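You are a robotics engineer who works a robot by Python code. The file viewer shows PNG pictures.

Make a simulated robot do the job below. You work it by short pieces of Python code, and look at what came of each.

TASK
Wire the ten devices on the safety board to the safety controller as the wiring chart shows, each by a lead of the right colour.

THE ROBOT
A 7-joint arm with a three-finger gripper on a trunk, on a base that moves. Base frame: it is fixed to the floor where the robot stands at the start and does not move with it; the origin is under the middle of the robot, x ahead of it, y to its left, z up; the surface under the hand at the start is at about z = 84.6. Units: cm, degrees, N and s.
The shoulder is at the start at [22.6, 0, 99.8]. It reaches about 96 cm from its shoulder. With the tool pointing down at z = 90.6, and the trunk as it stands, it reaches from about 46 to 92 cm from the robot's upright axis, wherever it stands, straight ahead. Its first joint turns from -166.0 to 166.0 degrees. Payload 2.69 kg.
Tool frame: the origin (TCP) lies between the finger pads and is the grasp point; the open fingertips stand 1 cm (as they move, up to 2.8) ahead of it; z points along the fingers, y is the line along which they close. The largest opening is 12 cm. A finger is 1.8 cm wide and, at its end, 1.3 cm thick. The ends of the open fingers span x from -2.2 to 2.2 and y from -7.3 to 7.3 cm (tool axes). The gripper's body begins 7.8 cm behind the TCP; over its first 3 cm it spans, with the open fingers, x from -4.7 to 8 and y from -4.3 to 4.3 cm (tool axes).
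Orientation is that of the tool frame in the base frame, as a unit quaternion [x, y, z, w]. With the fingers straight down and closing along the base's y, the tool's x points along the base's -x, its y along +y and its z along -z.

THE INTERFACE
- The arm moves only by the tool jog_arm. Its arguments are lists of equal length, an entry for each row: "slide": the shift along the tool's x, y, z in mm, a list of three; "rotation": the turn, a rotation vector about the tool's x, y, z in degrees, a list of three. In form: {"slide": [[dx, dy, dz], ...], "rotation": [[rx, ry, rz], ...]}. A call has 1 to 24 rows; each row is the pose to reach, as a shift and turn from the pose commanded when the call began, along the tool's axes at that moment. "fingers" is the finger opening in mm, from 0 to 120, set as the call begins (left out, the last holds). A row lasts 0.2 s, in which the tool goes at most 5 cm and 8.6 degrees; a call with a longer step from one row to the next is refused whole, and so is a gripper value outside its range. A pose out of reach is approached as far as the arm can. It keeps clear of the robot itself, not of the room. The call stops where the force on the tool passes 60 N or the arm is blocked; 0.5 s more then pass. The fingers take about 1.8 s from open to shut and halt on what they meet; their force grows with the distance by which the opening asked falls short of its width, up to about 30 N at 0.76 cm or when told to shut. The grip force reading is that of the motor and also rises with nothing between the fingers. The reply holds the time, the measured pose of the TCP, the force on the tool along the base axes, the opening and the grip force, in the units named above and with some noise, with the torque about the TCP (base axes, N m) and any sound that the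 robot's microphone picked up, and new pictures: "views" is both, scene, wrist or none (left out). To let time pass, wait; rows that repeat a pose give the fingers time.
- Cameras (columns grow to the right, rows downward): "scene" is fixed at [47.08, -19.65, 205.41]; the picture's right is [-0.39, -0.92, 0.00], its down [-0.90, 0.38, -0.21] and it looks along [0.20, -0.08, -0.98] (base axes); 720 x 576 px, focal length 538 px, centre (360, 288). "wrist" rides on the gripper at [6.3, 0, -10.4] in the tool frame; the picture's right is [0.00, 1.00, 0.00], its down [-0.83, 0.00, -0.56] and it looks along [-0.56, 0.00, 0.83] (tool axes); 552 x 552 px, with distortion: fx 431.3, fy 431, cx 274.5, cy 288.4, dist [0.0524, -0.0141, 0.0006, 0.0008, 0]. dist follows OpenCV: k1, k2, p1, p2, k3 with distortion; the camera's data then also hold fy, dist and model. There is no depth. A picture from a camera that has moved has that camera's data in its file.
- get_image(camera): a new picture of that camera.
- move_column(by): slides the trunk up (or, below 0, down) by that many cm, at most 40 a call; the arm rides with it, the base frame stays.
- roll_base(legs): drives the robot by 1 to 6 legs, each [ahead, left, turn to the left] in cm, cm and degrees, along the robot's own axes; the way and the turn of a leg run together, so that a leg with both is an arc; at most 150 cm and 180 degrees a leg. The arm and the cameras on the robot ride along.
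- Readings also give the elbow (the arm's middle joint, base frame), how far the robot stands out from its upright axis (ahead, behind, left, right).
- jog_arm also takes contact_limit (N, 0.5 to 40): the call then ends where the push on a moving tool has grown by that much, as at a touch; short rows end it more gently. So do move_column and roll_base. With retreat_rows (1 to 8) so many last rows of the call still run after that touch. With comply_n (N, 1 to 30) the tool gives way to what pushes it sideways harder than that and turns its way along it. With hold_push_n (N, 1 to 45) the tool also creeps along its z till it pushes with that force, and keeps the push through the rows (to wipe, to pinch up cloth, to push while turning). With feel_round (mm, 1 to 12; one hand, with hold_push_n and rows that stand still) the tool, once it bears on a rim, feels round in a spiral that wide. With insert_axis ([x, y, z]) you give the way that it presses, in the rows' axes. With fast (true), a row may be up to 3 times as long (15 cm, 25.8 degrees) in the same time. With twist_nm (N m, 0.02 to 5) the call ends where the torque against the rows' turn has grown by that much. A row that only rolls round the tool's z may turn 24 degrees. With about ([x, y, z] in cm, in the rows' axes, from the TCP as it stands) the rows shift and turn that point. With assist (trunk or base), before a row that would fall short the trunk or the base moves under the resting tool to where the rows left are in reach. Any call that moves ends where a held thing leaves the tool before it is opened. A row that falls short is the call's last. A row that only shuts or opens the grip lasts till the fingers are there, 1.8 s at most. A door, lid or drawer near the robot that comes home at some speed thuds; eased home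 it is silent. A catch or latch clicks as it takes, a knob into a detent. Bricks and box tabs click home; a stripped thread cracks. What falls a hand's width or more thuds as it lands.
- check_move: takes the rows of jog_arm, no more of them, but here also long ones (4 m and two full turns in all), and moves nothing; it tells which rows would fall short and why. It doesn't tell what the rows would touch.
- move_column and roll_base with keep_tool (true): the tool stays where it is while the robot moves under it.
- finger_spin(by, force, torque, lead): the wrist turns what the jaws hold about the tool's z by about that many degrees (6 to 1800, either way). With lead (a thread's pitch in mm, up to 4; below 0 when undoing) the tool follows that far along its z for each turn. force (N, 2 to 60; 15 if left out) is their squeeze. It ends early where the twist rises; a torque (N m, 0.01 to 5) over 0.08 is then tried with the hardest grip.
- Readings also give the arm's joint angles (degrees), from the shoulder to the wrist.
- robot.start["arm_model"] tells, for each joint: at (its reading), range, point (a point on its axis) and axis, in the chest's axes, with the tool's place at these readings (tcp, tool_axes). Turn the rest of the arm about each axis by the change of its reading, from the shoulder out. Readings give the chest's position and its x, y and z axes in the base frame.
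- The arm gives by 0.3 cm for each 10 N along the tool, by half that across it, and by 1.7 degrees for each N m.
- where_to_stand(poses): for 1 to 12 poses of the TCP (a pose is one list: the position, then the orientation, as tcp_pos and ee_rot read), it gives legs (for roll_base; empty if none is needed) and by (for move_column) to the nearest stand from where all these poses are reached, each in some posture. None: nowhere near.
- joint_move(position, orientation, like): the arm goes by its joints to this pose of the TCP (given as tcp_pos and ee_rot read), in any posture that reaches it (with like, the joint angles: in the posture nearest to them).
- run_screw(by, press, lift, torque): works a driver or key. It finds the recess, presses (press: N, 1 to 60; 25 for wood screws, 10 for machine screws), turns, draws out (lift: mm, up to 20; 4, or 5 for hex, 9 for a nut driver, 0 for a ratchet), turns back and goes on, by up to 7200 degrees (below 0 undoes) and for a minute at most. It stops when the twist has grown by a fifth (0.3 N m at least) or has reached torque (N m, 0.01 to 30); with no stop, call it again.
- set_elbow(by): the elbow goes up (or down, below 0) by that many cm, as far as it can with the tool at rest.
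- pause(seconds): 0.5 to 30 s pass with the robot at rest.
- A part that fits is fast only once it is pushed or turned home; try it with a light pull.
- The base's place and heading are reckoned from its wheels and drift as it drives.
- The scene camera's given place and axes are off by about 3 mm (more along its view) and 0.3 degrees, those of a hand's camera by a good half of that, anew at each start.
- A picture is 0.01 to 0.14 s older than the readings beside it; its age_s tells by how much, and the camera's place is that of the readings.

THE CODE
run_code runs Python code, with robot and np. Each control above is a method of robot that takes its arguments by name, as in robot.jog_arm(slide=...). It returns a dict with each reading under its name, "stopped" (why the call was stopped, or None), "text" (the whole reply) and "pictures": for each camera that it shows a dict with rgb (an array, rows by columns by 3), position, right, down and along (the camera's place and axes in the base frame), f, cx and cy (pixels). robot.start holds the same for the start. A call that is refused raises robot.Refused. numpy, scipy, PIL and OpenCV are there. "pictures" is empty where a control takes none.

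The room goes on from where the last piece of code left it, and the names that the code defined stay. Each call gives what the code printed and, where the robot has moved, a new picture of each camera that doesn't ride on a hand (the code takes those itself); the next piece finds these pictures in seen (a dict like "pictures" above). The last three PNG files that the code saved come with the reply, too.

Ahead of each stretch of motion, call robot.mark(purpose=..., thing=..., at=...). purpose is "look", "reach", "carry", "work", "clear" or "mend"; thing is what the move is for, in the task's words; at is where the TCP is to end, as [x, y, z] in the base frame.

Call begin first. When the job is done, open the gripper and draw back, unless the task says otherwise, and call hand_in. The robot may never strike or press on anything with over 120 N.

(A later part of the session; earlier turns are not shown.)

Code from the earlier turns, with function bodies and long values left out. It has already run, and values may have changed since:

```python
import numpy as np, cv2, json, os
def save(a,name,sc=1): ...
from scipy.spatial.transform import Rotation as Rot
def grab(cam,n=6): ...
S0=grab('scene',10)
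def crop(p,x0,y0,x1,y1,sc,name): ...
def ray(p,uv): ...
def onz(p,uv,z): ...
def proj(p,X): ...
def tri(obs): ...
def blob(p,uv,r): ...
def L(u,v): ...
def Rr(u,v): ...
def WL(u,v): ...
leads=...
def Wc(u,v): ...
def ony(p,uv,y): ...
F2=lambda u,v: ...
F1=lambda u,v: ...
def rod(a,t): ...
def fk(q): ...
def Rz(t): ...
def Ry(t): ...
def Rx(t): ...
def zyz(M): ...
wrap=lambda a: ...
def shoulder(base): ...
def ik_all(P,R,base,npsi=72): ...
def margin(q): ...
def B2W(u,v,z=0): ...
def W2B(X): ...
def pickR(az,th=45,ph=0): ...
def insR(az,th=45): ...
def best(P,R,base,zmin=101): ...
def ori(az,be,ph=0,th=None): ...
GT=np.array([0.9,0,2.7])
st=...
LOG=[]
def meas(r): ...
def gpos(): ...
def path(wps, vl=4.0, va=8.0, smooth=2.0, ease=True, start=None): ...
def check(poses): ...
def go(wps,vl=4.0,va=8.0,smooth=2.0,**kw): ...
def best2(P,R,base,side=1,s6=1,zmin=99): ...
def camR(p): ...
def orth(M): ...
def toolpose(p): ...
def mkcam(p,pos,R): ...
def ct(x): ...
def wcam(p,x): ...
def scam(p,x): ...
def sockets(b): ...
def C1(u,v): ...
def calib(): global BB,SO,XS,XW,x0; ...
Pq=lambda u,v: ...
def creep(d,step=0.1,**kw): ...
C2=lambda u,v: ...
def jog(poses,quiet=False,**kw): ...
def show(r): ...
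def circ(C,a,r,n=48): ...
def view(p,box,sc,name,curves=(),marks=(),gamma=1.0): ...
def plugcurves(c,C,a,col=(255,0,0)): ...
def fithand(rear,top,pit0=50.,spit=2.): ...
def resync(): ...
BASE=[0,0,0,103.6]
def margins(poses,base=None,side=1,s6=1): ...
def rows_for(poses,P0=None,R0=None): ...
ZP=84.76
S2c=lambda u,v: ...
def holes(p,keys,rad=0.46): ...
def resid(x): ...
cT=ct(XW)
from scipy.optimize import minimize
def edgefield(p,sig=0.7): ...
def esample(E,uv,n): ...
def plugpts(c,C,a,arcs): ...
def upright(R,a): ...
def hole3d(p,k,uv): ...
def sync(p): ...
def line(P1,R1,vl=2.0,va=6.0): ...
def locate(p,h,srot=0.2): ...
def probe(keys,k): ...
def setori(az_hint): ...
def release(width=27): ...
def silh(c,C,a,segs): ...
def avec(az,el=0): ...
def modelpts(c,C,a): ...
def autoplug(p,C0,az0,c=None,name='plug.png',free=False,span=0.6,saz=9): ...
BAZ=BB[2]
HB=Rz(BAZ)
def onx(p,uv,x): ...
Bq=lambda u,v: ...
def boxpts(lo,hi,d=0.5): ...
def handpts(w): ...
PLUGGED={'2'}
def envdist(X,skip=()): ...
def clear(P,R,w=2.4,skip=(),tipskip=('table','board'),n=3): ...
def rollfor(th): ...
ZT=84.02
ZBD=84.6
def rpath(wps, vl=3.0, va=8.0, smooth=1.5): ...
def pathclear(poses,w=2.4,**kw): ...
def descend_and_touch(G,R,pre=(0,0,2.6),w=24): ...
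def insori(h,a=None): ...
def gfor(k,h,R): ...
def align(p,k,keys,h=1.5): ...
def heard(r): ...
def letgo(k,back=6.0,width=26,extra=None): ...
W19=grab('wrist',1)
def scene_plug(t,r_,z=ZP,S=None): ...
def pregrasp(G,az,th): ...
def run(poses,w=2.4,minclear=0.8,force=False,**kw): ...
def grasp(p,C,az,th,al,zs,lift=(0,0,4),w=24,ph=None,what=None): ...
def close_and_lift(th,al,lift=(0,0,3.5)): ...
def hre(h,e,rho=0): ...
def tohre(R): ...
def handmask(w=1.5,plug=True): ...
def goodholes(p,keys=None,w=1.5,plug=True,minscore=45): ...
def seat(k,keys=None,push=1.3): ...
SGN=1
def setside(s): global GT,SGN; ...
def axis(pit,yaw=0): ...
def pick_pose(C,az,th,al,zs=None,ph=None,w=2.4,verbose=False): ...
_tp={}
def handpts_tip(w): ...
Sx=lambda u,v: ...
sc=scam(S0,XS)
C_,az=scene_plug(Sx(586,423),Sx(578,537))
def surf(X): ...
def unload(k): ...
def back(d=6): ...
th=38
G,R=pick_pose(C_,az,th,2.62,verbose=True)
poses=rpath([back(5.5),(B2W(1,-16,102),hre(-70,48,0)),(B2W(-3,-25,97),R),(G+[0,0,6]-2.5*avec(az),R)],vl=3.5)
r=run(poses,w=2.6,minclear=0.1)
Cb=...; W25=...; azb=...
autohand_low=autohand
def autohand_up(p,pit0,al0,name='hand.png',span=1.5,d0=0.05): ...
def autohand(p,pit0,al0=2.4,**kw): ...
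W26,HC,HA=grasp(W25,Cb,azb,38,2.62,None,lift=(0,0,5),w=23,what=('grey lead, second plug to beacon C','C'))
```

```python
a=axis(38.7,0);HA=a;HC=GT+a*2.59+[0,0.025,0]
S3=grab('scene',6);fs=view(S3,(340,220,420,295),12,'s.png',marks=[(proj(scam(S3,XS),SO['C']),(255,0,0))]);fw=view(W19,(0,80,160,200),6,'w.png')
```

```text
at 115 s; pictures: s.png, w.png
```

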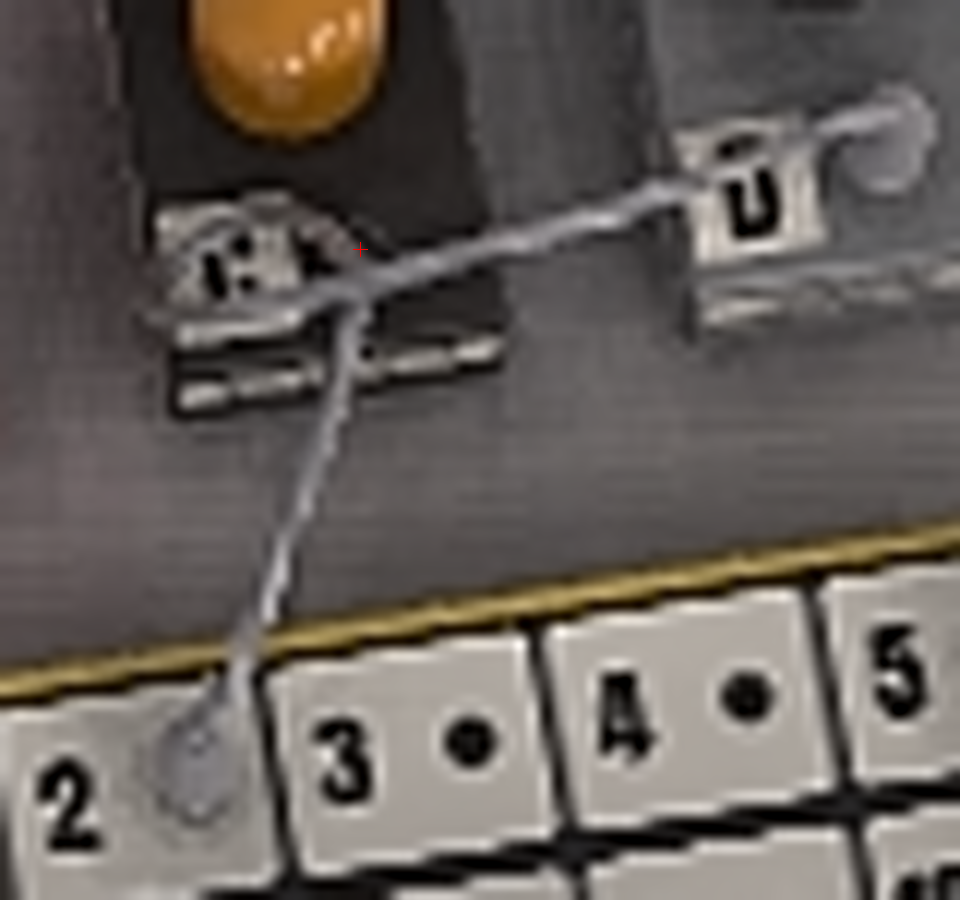

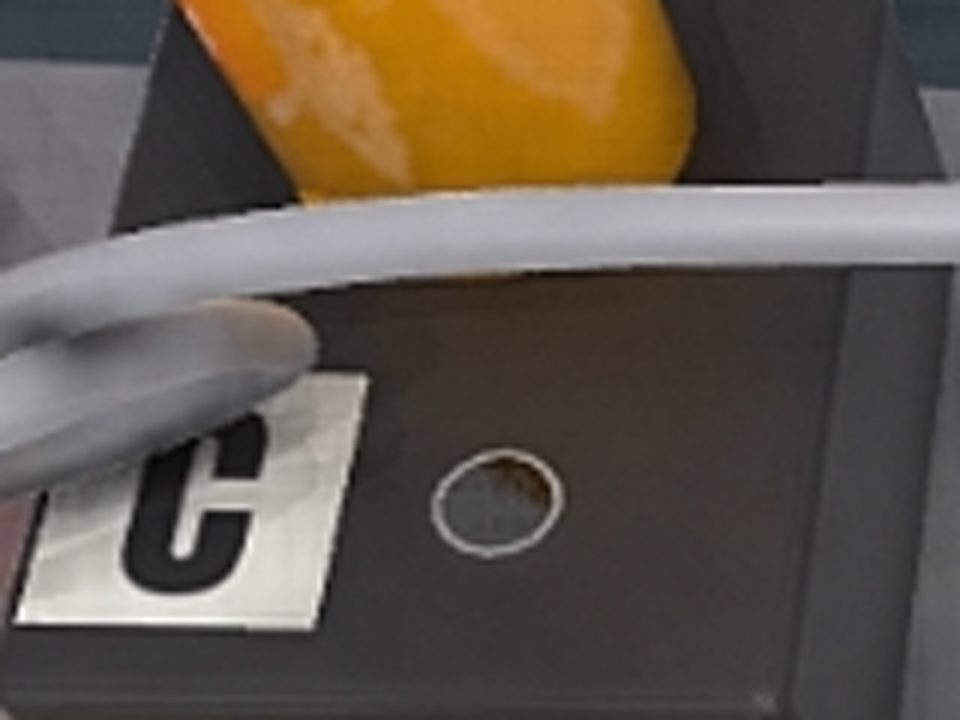

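```python
def dense(pts,f,n=40):
    P=np.array([f(*q) for q in pts]);t=np.linspace(0,len(P)-1,n*len(P));return np.c_[np.interp(t,range(len(P)),P[:,0]),np.interp(t,range(len(P)),P[:,1])]
def curve3d(ca,pa,cb,curve):
    out=[]
    for uv in pa:
        zs=np.arange(84,112,0.05);o,d=ray(ca,uv);X=o+np.outer((zs-o[2])/d[2],d);q=proj(cb,X)
        D=np.linalg.norm(q[:,None]-curve[None],axis=2).min(1);i=D.argmin();out.append(X[i]);print(W2B(X[i]),'%.1f'%D[i])
    return np.array(out)
sc=scam(S3,XS);c=wcam(W19,XW)
cw=dense([(0,315),(150,265),(400,232),(700,225),(960,225),(1400,212),(1640,195)],fw)
curve3d(sc,[fs(*q) for q in [(300,305),(400,275),(500,245),(660,195),(820,128)]],c,cw)
print('curl');cw=dense([(0,400),(150,360),(250,335),(290,345),(200,390),(0,460)],fw)
curve3d(sc,[fs(*q) for q in [(350,330),(355,260),(300,215),(240,205),(175,250)]],c,cw);
```

```text
[  6.24   2.23 105.1 ] 2.0
[10.07 -0.3  93.2 ] 0.5
[10.31 -2.18 93.3 ] 0.4
[10.94 -5.27 92.75] 0.6
[11.99 -8.5  91.9 ] 0.3
curl
[ 9.3   0.74 92.85] 0.2
[11.07  0.34 91.3 ] 0.1
[12.59  1.1  89.7 ] 4.2
[13.26  2.14 88.8 ] 0.2
[12.75  3.47 88.25] 0.2
at 115 s; pictures: none, as the robot has not moved
```

```python
def insori(h,a=None):
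    a=HA if a is None else a
    return upright(hre(h,np.degrees(np.arcsin(a[2])),0 if SGN>0 else 180),a)
Ri=insori(22);print(tohre(Ri),clear(SO['C']-Ri@HC,Ri,2.6,tipskip=('C',)))
Gs=gfor('C',2.3,Ri)+HB@np.array([-5.0,-3.6,0])
wps=[(B2W(2,-26,97),hre(-12,46,30)),(B2W(9,-21,104),hre(0,42,80)),(B2W(12,-12,106),hre(10,40,130)),(B2W(8,-6,101),hre(20,39,172)),(Gs+[0,0,2.5],Ri),(Gs,Ri)]
poses=rpath(wps,vl=3.0,va=7.5)
r=run(poses,w=1.5)
if r:
    W27=grab('wrist',1);crop(W27,0,0,552,552,2,'w.png');S2=grab('scene',1);crop(S2,320,180,540,390,5,'s.png');autohand(W27,38.2,2.59)
```

```text
[ 22.   38.7 180. ] [(2.4, 'links', 'ctl'), (2.48, 'tips', 'Ctop'), (2.57, 'tips', 'ctl')]
25 rows; clear (1.83, 'tips', 'ctl', 24) margins [30, 28, 26, 25, 24, 23, 22, 22, 21, 20, 20, 19, 19, 18, 17, 17, 17, 16, 14, 14, 14, 13, 14, 16, 16]
every row is in reach
t 118.4 tcp [72.15, -52.49, 106.29] F [0.3, 0.7, -0.1] T [-0.01, -0.03, 0.07] grip 1.46 30.5 q [18.9, 112.3, 88.6, 71.5, 116.5, 90.2, 21.8] elb [52.7, -13.94, 115.9]
   err [-0.05 -0.03 -0.23] [-0.17  0.25  0.19]
t 121.4 tcp [71.95, -38.47, 93.82] F [-0.9, 0.2, -0.4] T [0.01, -0.02, -0.01] grip 1.46 29.7 q [3.1, 109.7, 97.4, 99.4, 119.9, 97.2, 70.6] elb [56.49, -5.21, 113.99]
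   err [-0.13 -0.07 -0.22] [-0.28  0.05  0.25]
in hand (up): pitch 39.5 yaw -0.5 along 2.59 depth 0.05 y 0.01 score 5.73 [ 1.13 -0.02  4.31]
at 121 s; pictures: scene, w.png, s.png, hand.png
```

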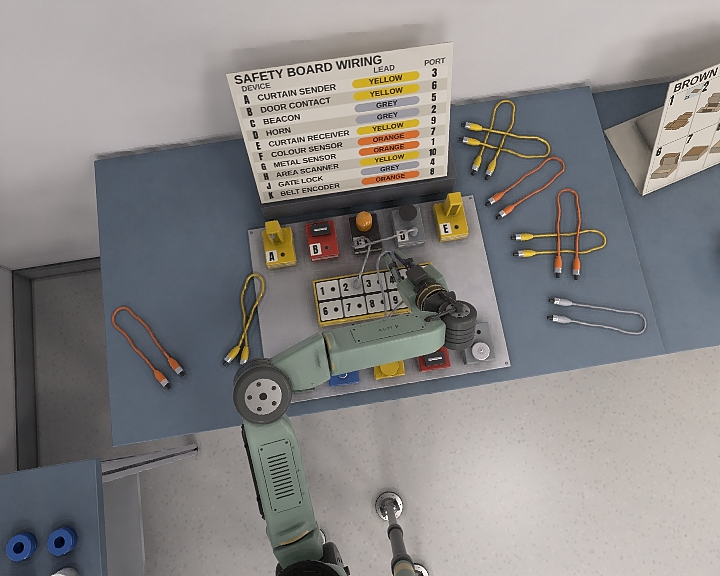

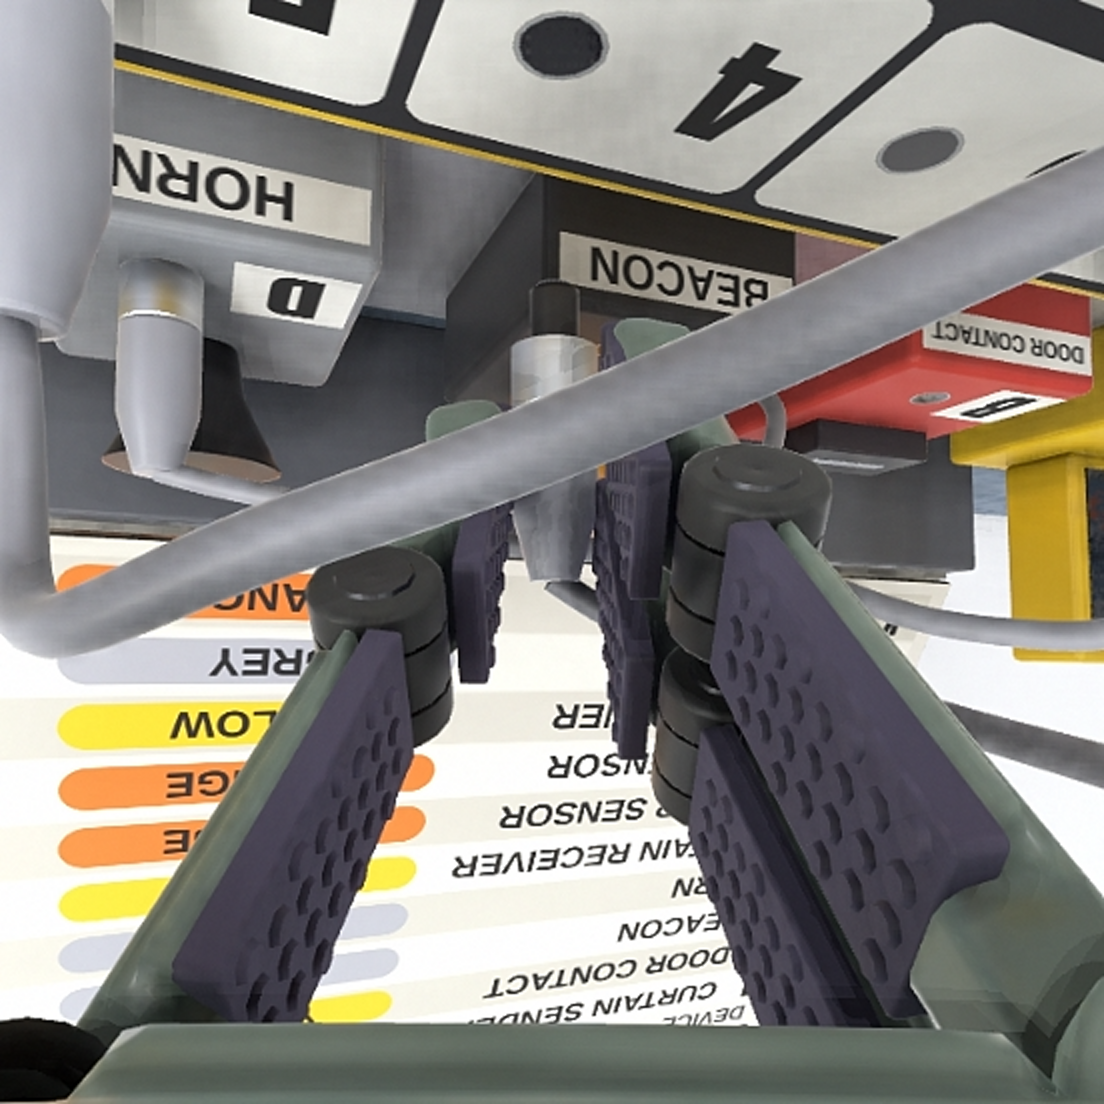

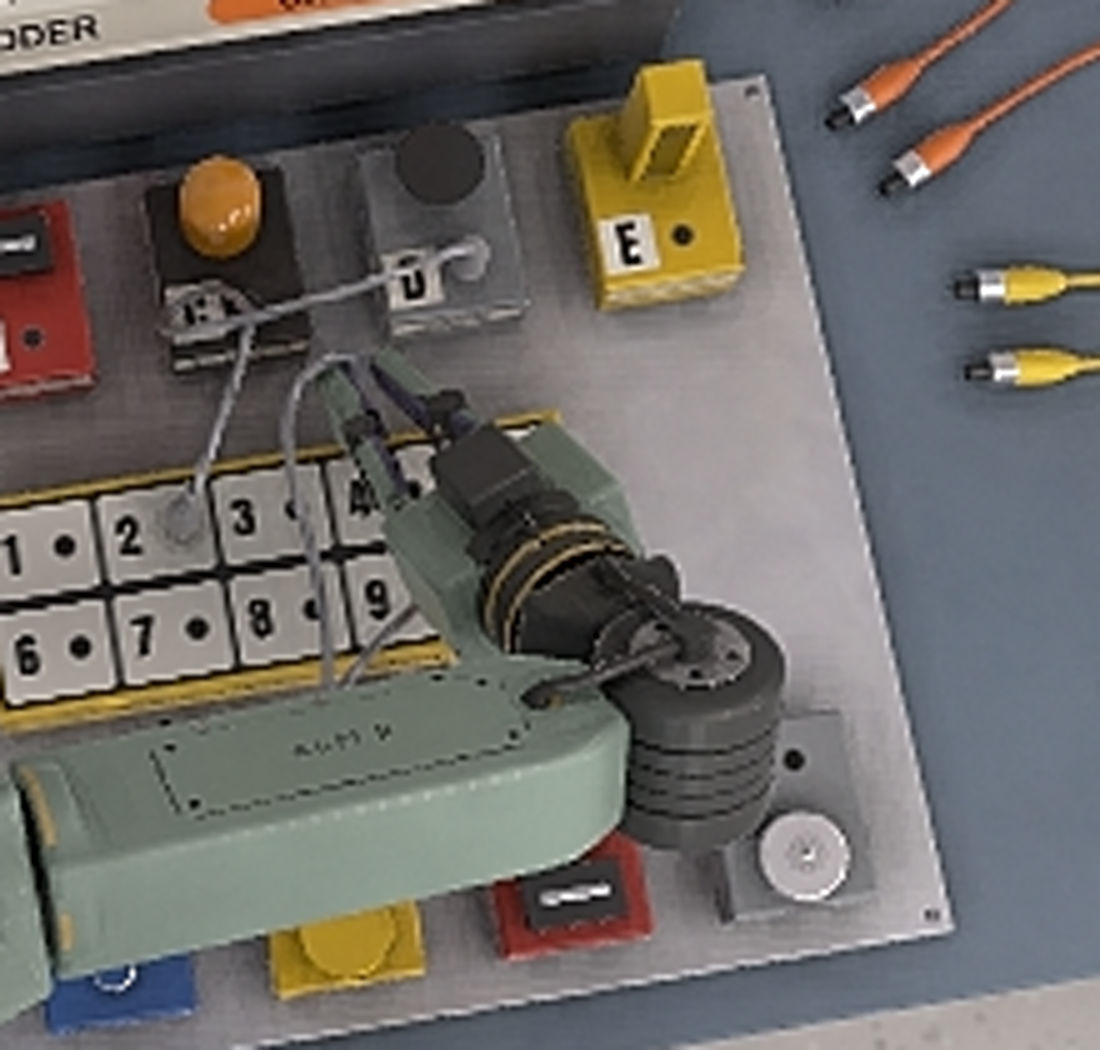

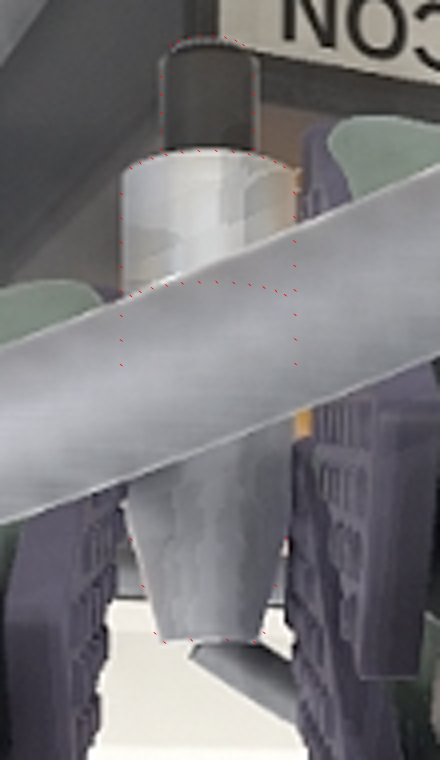

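```python
hs=goodholes(W27,['3','4','B']);Pl,Rl=locate(W27,hs);print(W2B(Pl+Rl@HC),Rl@HA)
view(W27,(200,0,552,230),3,'w0.png',marks=[(v,(255,0,0)) for v in hs.values()])
st['P'],st['R']=Pl,Rl;Ri=upright(Rl,HA)
poses=rpath([(gfor('C',1.6,Ri)+HB@np.array([-2.6,-2.2,0]),Ri),(gfor('C',1.55,Ri),Ri)],vl=1.2)
r=run(poses,w=1.5,minclear=0.3,contact_limit=8)
W28=grab('wrist',1);view(W28,(100,0,552,400),2.5,'w.png',curves=[(proj(wcam(W28,XW),circ(SO['C'],np.array([0,0,1.]),.5)),(255,0,0))],gamma=.7);hs=goodholes(W28)
```

```text
holes {'3': ([-0.12, -0.16], 53), '4': ([-0.12, -0.16], 90)}
locate shift [ 0.13  0.16 -0.01 -0.01  0.    0.  ] res 0.01
[ 7.17 -3.62 90.39] [-0.   -0.01 -1.  ]
8 rows; clear (1.63, 'tips', 'ctl', 1) margins [17, 17, 17, 18, 17, 19, 19, 20]
every row is in reach
t 124.5 tcp [77.79, -36.19, 93.19] F [-0.7, 0.4, 0.2] T [0.0, 0.03, 0.03] grip 1.46 30.1 q [-0.4, 108.9, 99.4, 94.6, 121.9, 90.9, 76.2] elb [56.87, -3.13, 113.33]
   err [-0.01 -0.09 -0.1 ] [ 0.13  0.08 -0.02]
holes {}
at 125 s; pictures: scene, w0.png, w.png
```

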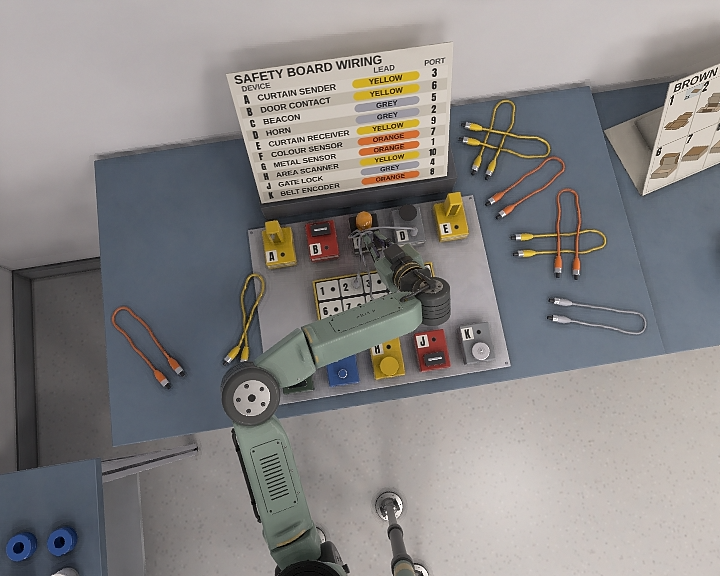

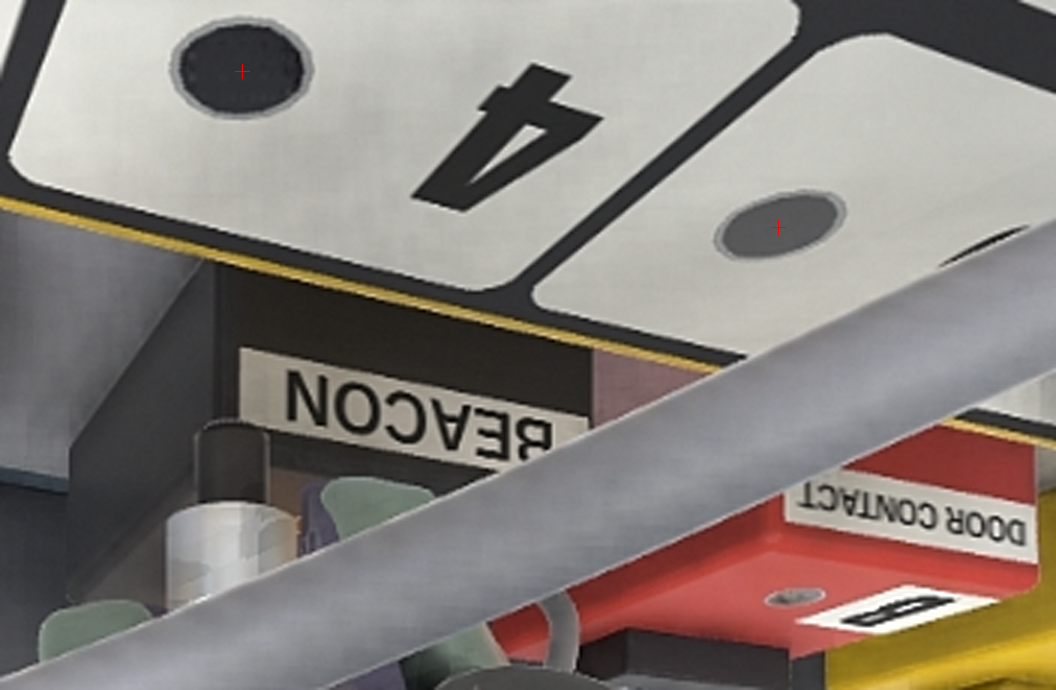

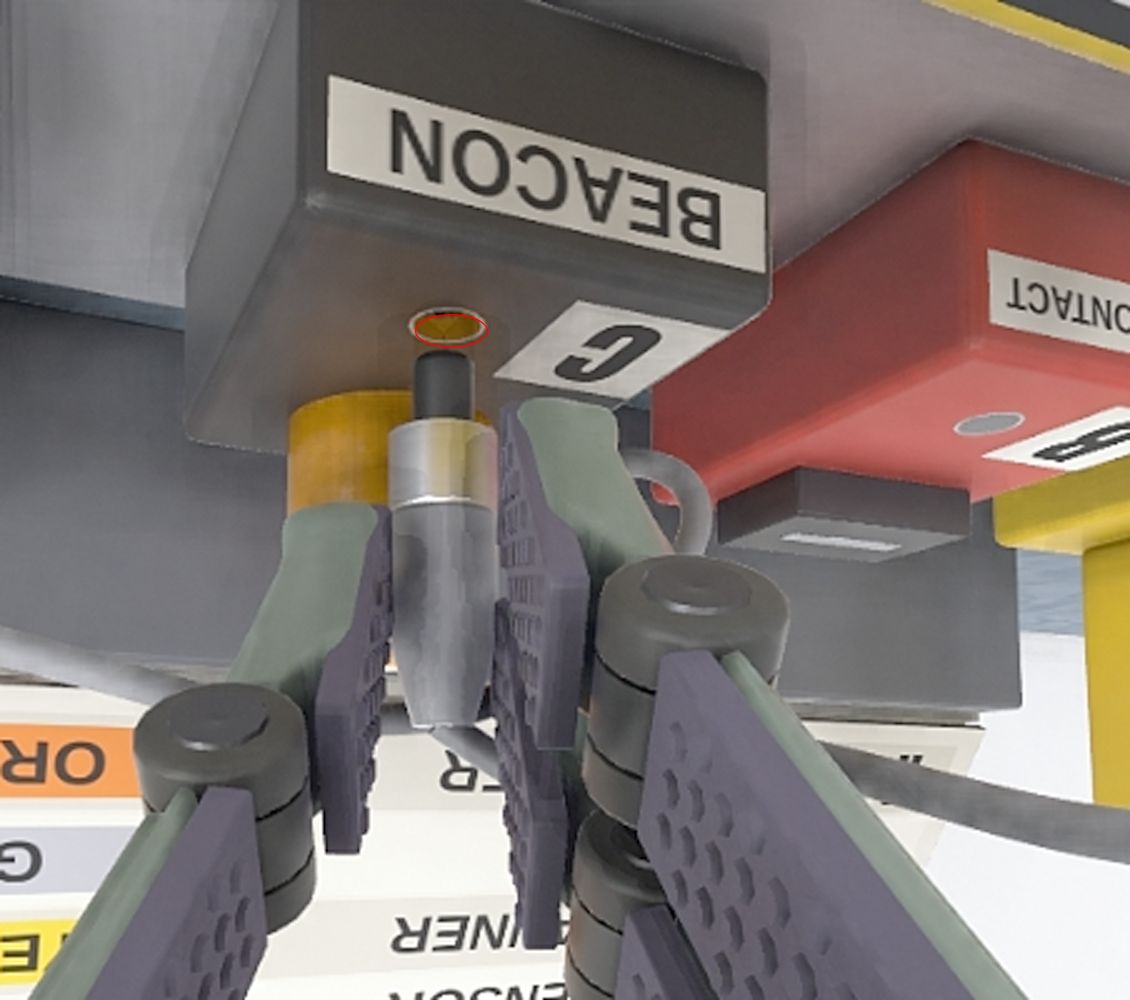

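```python
def seat(k,keys=None,push=1.3,hs=None,p=None):
    if hs is None: p=grab('wrist',1);hs=goodholes(p,keys)
    Pl,Rl=locate(p,hs) if hs else (st['P'],st['R'])
    d=Pl+Rl@HC-SO[k];print('ring - hole',d)
    if np.hypot(d[0],d[1])>0.4: print('too far off');return p
    robot.mark(purpose='work',thing='push the plug into socket '+k,at=[float(v) for v in np.round(SO[k]-Rl@HC,1)])
    st['P'],st['R']=Pl,Rl;P0=Pl-[d[0],d[1],0];n=int(np.ceil((d[2]-0.6)/0.13))
    r=jog([(P0-[0,0,0.03],Rl)]+[(P0-[0,0,(d[2]-0.6)*(i+1)/n],Rl) for i in range(n)],contact_limit=6)
    if r['stopped']: print('met something early');return grab('wrist',1)
    r=creep([0,0,-0.6-push],step=0.16,contact_limit=27)
    return grab('wrist',1)
F_=lambda u,v:np.array([100+(u+.5)/2.5-.5,(v+.5)/2.5-.5])
C2_,A2_=autohand(W28,38.2,2.59);HC=(HC+C2_)/2;HC[1]=C2_[1]
W29=seat('C',hs={'C':F_(447,326),'B':F_(989,424)},p=W28)
view(W29,(100,0,552,400),2.5,'w.png',gamma=.7)
```

```text
in hand (up): pitch 39.6 yaw -0.8 along 2.58 depth 0.07 y 0.03 score 7.09 [ 1.13 -0.01  4.29]
locate shift [ 0.2   0.09 -0.02 -0.02  0.01  0.  ] res 0.03
ring - hole [ 0.15 -0.04  1.54]
t 126.6 tcp [77.58, -35.97, 92.54] F [-0.5, 0.3, 3.7] T [0.05, -0.13, 0.02] grip 1.46 30.0 q [-0.3, 108.5, 100.1, 95.3, 122.7, 90.9, 75.0] elb [56.56, -3.48, 113.09]
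   err [-0.22  0.1   0.21] [ 0.12 -0.18  0.06]
t 129.3 tcp [77.63, -36.02, 91.58] F [-1.1, 0.5, 21.1] T [0.11, -0.5, 0.1] grip 1.46 30.2 q [0.0, 107.3, 100.8, 95.7, 125.0, 91.3, 73.8] elb [57.25, -3.75, 112.14]
   extra {'heard': 'snap'} 
   err [-0.17  0.05  1.15] [ 0.06 -1.47  0.12]
OFF LINE 0.8209353687295546
at 129 s; pictures: scene, hand.png, w.png
```

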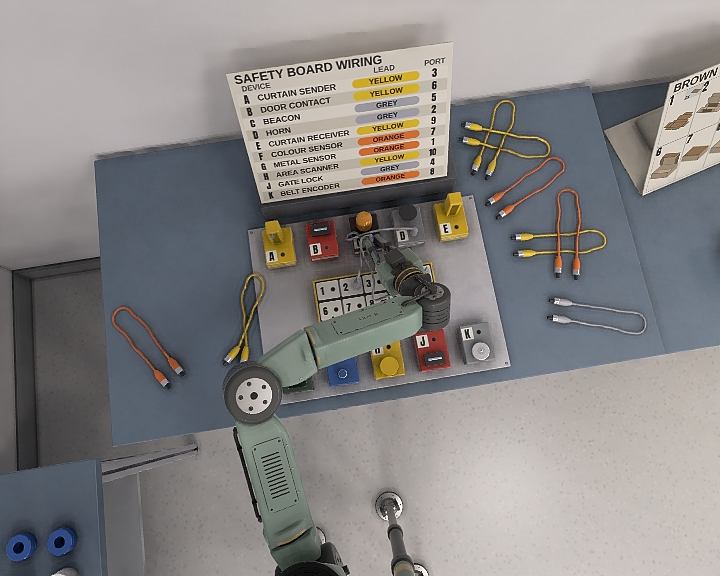

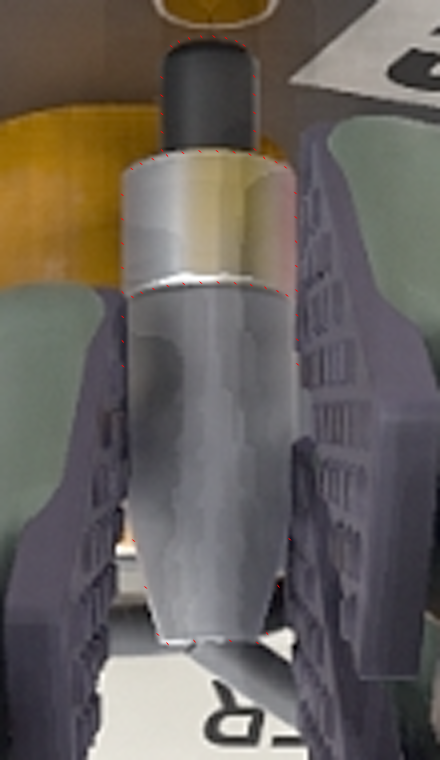

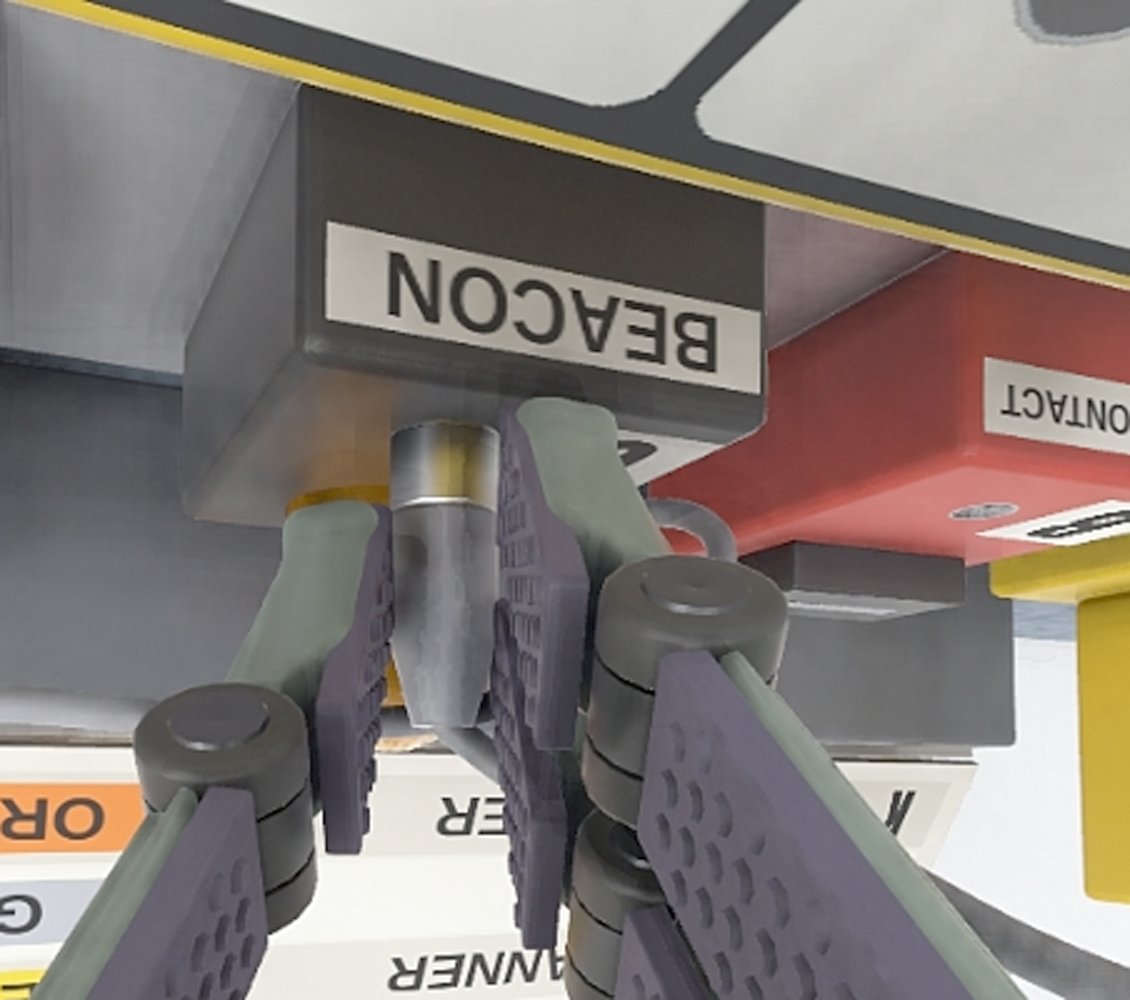

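```python
def jog(poses,quiet=False,**kw):
    n=int(np.ceil(len(poses)/24));r=None
    for ch in np.array_split(np.arange(len(poses)),n):
        pp=[poses[i] for i in ch];sl,ro=rows_for(pp)
        r=robot.jog_arm(slide=sl,rotation=ro,**kw);st['last']=r;Pm,Rm=meas(r)
        LOG.append((pp[-1],r['text']))
        eP=Pm-pp[-1][0];eR=np.degrees(Rot.from_matrix(Rm@pp[-1][1].T).as_rotvec());F=np.linalg.norm(r['wrist_force'])
        if not quiet: show(r);print('   err',eP,eR)
        if r['stopped'] or ((np.linalg.norm(eP)>1.0 or np.linalg.norm(eR)>4) and F<8):
            Pc,Rc=toolpose(robot.get_image(camera='wrist')['pictures']['wrist'])
            al=[(st['P'],st['R'])]+pp;bestc=None
            for (Pa,Ra),(Pb,Rb) in zip(al[:-1],al[1:]):
                rv=Rot.from_matrix(Ra.T@Rb).as_rotvec()
                for s in np.linspace(0,1,21):
                    P_=Pa+(Pb-Pa)*s;R_=Ra@Rot.from_rotvec(rv*s).as_matrix()
                    c=np.linalg.norm(P_-Pc)+0.3*np.degrees(Rot.from_matrix(R_.T@Rc).magnitude())
                    if bestc is None or c<bestc[0]: bestc=(c,P_,R_)
            st['P'],st['R']=bestc[1],bestc[2];st['bad']=True
            if bestc[0]>0.8: st['P'],st['R']=Pc,Rc;print('OFF LINE',bestc[0])
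            break
        else: st['P'],st['R']=pp[-1];st['bad']=False
    return r
def unload(k,width=26):
    F=np.array(st['last']['wrist_force']);up=max(0.,F[2])*0.05
    robot.mark(purpose='clear',thing='plug in socket '+k,at=[float(v) for v in np.round(st['P']+[0,0,up]-6*st['R'][:,2],1)])
    r=jog([(st['P']+[0,0,up*0.6],st['R']),(st['P']+[0,0,up],st['R'])]);PLUGGED.add(k)
    r=jog([(st['P'],st['R'])],fingers=width,quiet=True);sync(grab('wrist',1));return r
crop(W29,0,0,552,552,1.5,'w0.png')
st['P']=st['P']-[0,0,1.05]
unload('C',width=24)
r=jog(rpath([back(9)],vl=2.5),contact_limit=5)
W30=grab('wrist',1);crop(W30,0,0,552,552,1.5,'w.png');S2=grab('scene',1);crop(S2,300,180,520,390,5,'s.png')
```

```text
t 129.9 tcp [77.65, -36.03, 91.62] F [-2.7, 1.4, 4.7] T [0.03, -0.15, 0.09] grip 1.46 30.0 q [-0.1, 107.6, 100.4, 95.4, 123.8, 91.1, 74.6] elb [57.19, -3.49, 112.3]
   err [0.09 0.3  0.05] [ 0.06  1.13 -0.02]
t 135.1 tcp [70.68, -37.22, 97.08] F [-0.1, -0.2, -0.2] T [0.02, 0.02, 0.0] grip 2.41 0.1 q [1.2, 113.0, 94.6, 101.8, 116.4, 99.1, 71.5] elb [55.79, -4.14, 116.03]
   err [0.13 0.15 0.1 ] [ 0.09  0.43 -0.09]
at 135 s; pictures: scene, w0.png, w.png, s.png
```

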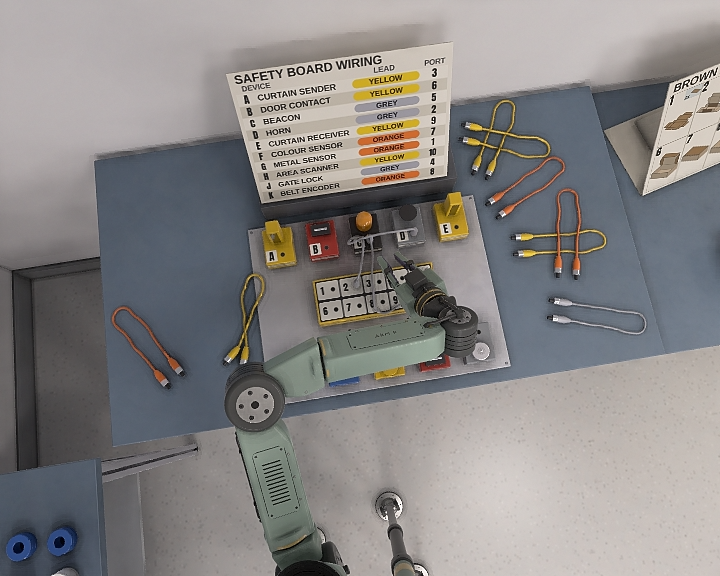

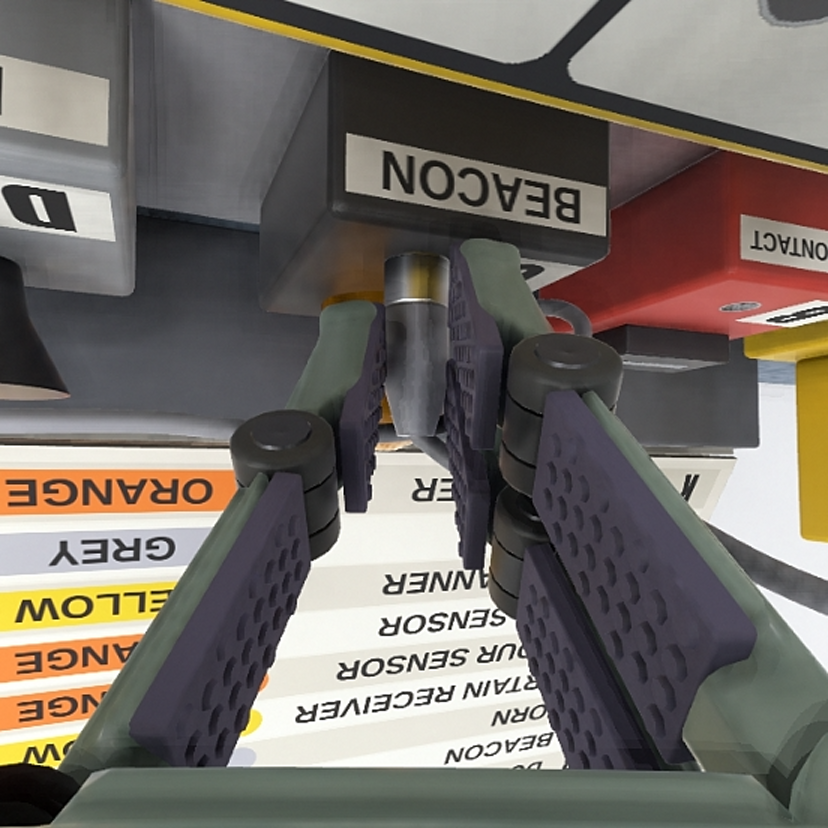

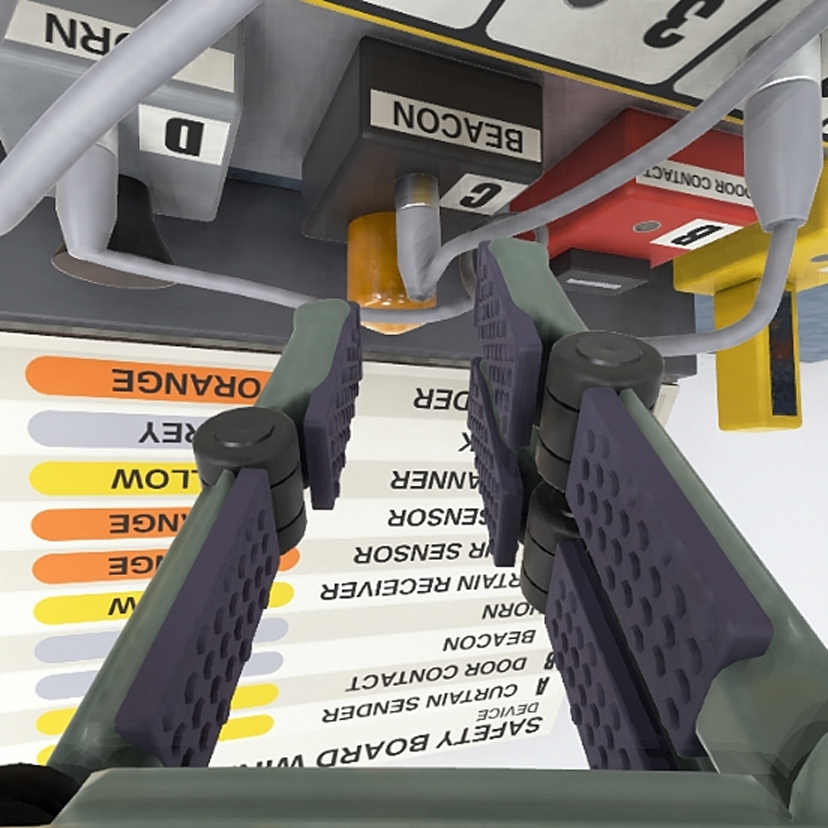

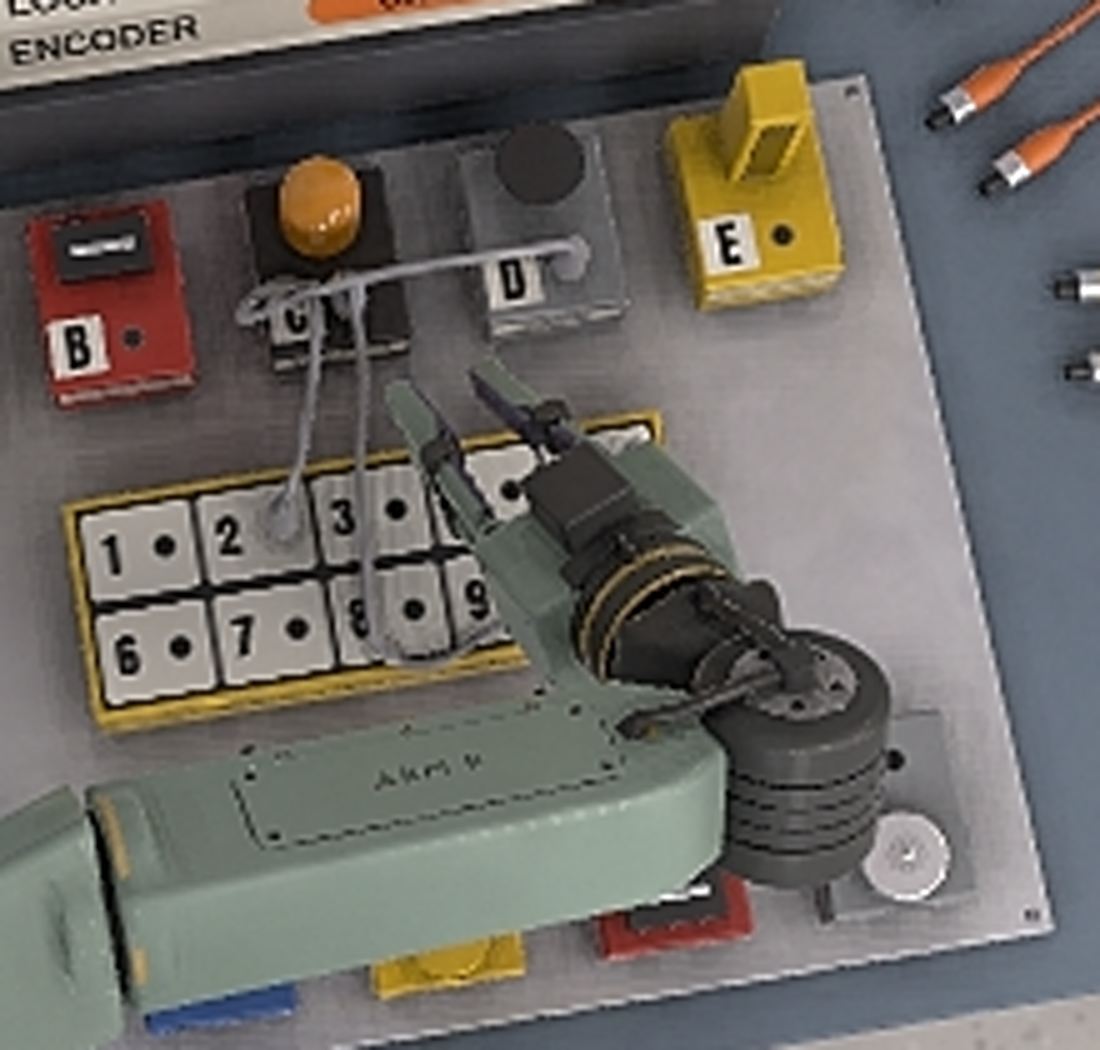

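```python
S3=grab('scene',6);fs=view(S3,(130,255,290,400),7,'s.png')
setside(1)
def feas(P,R,base,zmin=100,side=1):
    m,q,E=best2(P,R,base,side,zmin=zmin);return int(m)
cands={'y1':(B2W(-9,33,84.76),BAZ-175),'o1b':scene_plug(*leads['o1'][1])}
for bu,bv,hd in [(None,0,0),(-68,16,0),(-64,20,0),(-62,28,0),(-66,28,0),(-60,24,0)]:
    base=tuple(BASE) if bu is None else (*B2W(bu,bv)[:2],BAZ+hd,103.6)
    out={}
    for k,(C_,az) in cands.items():
        for sg in (1,-1):
            setside(sg)
            for th in (40,47):
                G,R=pick_pose(C_,az,th,2.5,ZT,ph=16);out[k,sg,th]=feas(G-R@GT,R,base)
    setside(1)
    print(bu,bv,out)
    for k in ('6','1','B','G','A','F','3','7'):
        print('   ',k,[feas(SO[k]+[0,0,4]-hre(h,45)@GT,hre(h,45),base) for h in (-150,-120,-90,-60,-30,0,30,60)],end='')
    print()
print(W2B([0,0,0]))
```

```text
None 0 {('y1', 1, 40): 9, ('y1', 1, 47): 2, ('y1', -1, 40): 6, ('y1', -1, 47): 2, ('o1b', 1, 40): 5, ('o1b', 1, 47): -1, ('o1b', -1, 40): 1, ('o1b', -1, 47): -1}
    6 [8, 24, 38, 25, 12, 11, 11, 4]    1 [-1, 22, 37, 34, 20, 18, 14, 7]    B [-1, -1, 33, 38, 40, 32, 19, 12]    G [16, 31, 25, 8, -1, -1, 6, 3]    A [-1, -1, 28, 38, 38, 34, 23, 13]    F [12, 24, 32, 13, -1, -1, -1, 3]    3 [-1, 25, 39, 34, 23, 23, 12, 6]    7 [10, 27, 38, 25, 13, 14, 10, 4]
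-68 16 {('y1', 1, 40): 10, ('y1', 1, 47): 6, ('y1', -1, 40): 6, ('y1', -1, 47): 5, ('o1b', 1, 40): 7, ('o1b', 1, 47): -1, ('o1b', -1, 40): 6, ('o1b', -1, 47): -1}
    6 [12, 26, 34, 15, 0, -1, 7, 3]    1 [9, 23, 37, 23, 8, 4, 12, 5]    B [-1, 17, 35, 38, 26, 21, 16, 9]    G [18, 30, 16, -1, -1, -1, -1, 1]    A [-1, 7, 29, 38, 30, 21, 22, 11]    F [12, 23, 24, 8, -1, -1, -1, 0]    3 [13, 28, 39, 20, 9, 11, 9, 3]    7 [14, 28, 31, 13, 0, 0, 9, 2]
-64 20 {('y1', 1, 40): 12, ('y1', 1, 47): 8, ('y1', -1, 40): 8, ('y1', -1, 47): 6, ('o1b', 1, 40): 11, ('o1b', 1, 47): 7, ('o1b', -1, 40): 7, ('o1b', -1, 47): 5}
    6 [17, 30, 24, 6, -1, -1, 5, 1]    1 [13, 27, 33, 14, 1, 0, 9, 2]    B [0, 22, 37, 32, 18, 16, 13, 6]    G [21, 22, 7, -1, -1, -1, -1, -1]    A [-1, 17, 34, 38, 20, 13, 18, 9]    F [16, 26, 14, -1, -1, -1, -1, -1]    3 [17, 33, 31, 13, 4, 9, 6, 2]    7 [19, 32, 22, 5, -1, -1, 6, 2]
-62 28 {('y1', 1, 40): 16, ('y1', 1, 47): 12, ('y1', -1, 40): 9, ('y1', -1, 47): 8, ('o1b', 1, 40): 15, ('o1b', 1, 47): 13, ('o1b', -1, 40): 8, ('o1b', -1, 47): 7}
    6 [21, 33, 18, 2, -1, -1, 4, 1]    1 [18, 33, 27, 10, 0, 4, 6, 2]    B [8, 27, 40, 27, 16, 18, 11, 6]    G [27, 18, 1, -1, -1, -1, 1, -1]    A [5, 23, 37, 29, 14, 11, 13, 6]    F [21, 19, 5, -1, -1, -1, -1, -1]    3 [21, 35, 29, 13, 8, 13, 6, 2]    7 [23, 36, 19, 3, -1, 5, 4, 1]
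-66 28 {('y1', 1, 40): 15, ('y1', 1, 47): 11, ('y1', -1, 40): 8, ('y1', -1, 47): 7, ('o1b', 1, 40): 15, ('o1b', 1, 47): 12, ('o1b', -1, 40): 8, ('o1b', -1, 47): 6}
    6 [18, 33, 26, 8, -1, 3, 6, 2]    1 [15, 30, 35, 17, 6, 9, 9, 4]    B [-1, 24, 39, 35, 23, 25, 13, 7]    G [25, 25, 8, -1, -1, -1, 2, 0]    A [-1, 20, 36, 37, 22, 18, 16, 8]    F [20, 27, 11, -1, -1, -1, -1, 2]    3 [18, 34, 37, 20, 14, 16, 8, 3]    7 [20, 34, 26, 10, 2, 9, 6, 3]
-60 24 {('y1', 1, 40): 14, ('y1', 1, 47): 11, ('y1', -1, 40): 8, ('y1', -1, 47): 7, ('o1b', 1, 40): 13, ('o1b', 1, 47): 10, ('o1b', -1, 40): 8, ('o1b', -1, 47): 6}
    6 [21, 32, 15, -1, -1, -1, 4, 2]    1 [18, 32, 24, 6, -1, -1, 5, 3]    B [11, 27, 39, 24, 11, 12, 10, 5]    G [26, 14, -1, -1, -1, -1, -1, -1]    A [7, 22, 36, 27, 12, 7, 14, 5]    F [19, 18, 5, -1, -1, -1, -1, -1]    3 [22, 34, 24, 8, 1, 9, 4, 2]    7 [23, 33, 15, -1, -1, -1, 3, 1]
[-74.37  15.58   0.  ]
at 135 s; pictures: s.png
```

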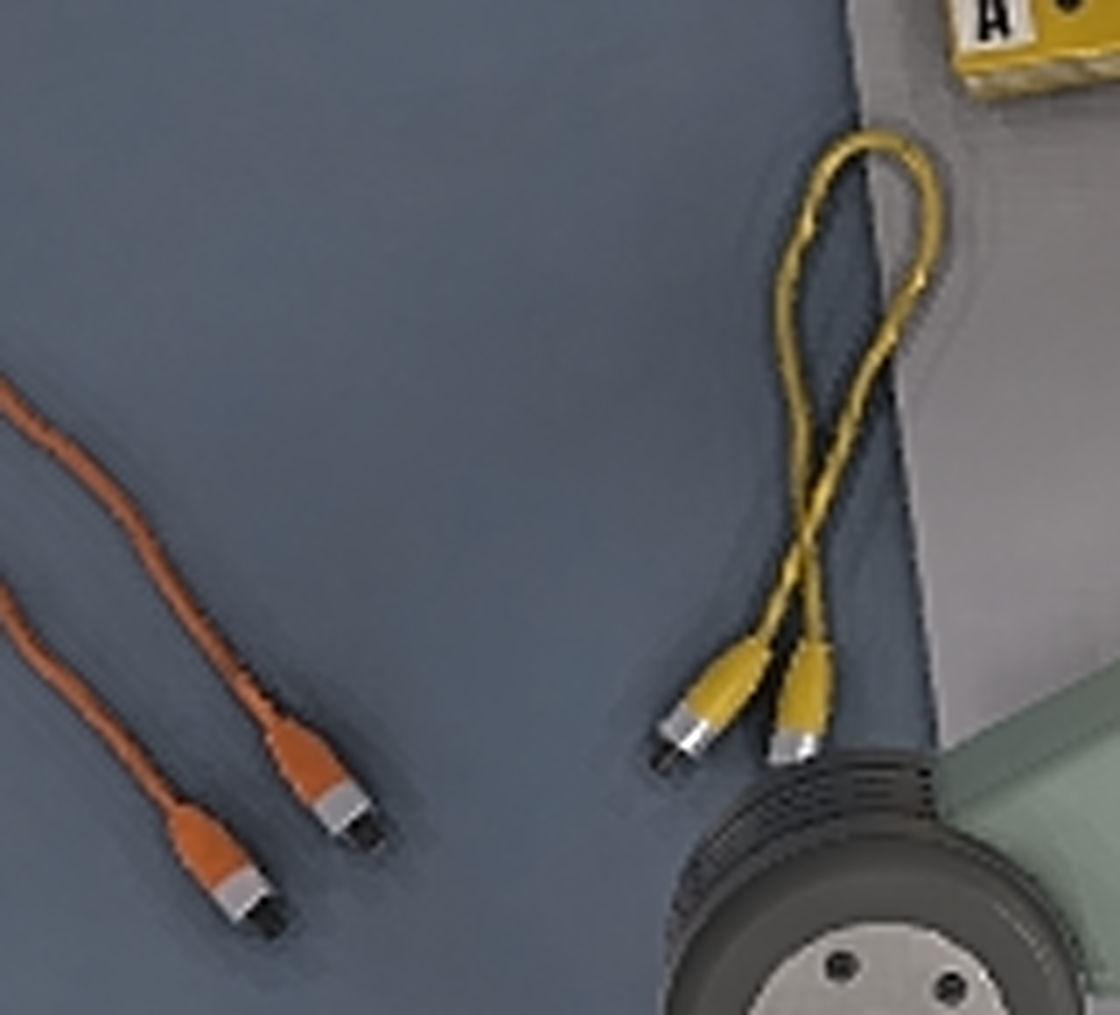

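```python
Ca,aza=scene_plug(fs(655,770),fs(765,638));print(W2B(Ca),aza-BAZ)
r_=onz(scam(S0,XS),fs(818,642),ZP);t_=onz(scam(S0,XS),fs(790,762),ZP);az=np.degrees(np.arctan2(*(t_-r_)[1::-1]));C_=r_+4*avec(az);print(W2B(C_),az-BAZ)
th=41;G,R=pick_pose(C_,az,th,2.6,ZT,verbose=True);print(clear(G-R@GT,R),best2(G-R@GT,R,BASE))
Rv=pick_pose(C_,az,33,2.6,ZT,ph=10)[1]
poses=rpath([(B2W(2,0,103),hre(30,45,165)),(B2W(-2,18,101),ori(80,38,0)),(B2W(-5,30,96),ori(135,28,5)),(G+[0,0,6]-2*avec(az),Rv)],vl=4)
robot.mark(purpose='reach',thing='yellow lead, first plug (for port 6)',at=[float(v) for v in np.round(G-R@GT,1)])
pp=poses+[(G-R@GT,R)];print(margins(pp));check(pp)
```

```text
[-9.07 35.82 84.76] 132.52914452999838
[-10.48  32.52  84.76] 160.02614217863788
roll 14.0 depth 0.17
[(2.94, 'links', 'table'), (3.17, 'links', 'board'), (4.29, 'cam', 'A')] (np.float64(7.656451357757717), array([-21.44, 116.34, 131.15,  71.99,  39.19, 106.96,   8.84]), array([ 54.51,   9.7 , 117.49]))
[12, 10, 8, 6, 5, 6, 6, 5, 5, 6, 6, 6, 5, 4, 5, 5, 4, 4, 4, 4, 5, 7]
every row is in reach
at 135 s; pictures: scene
```

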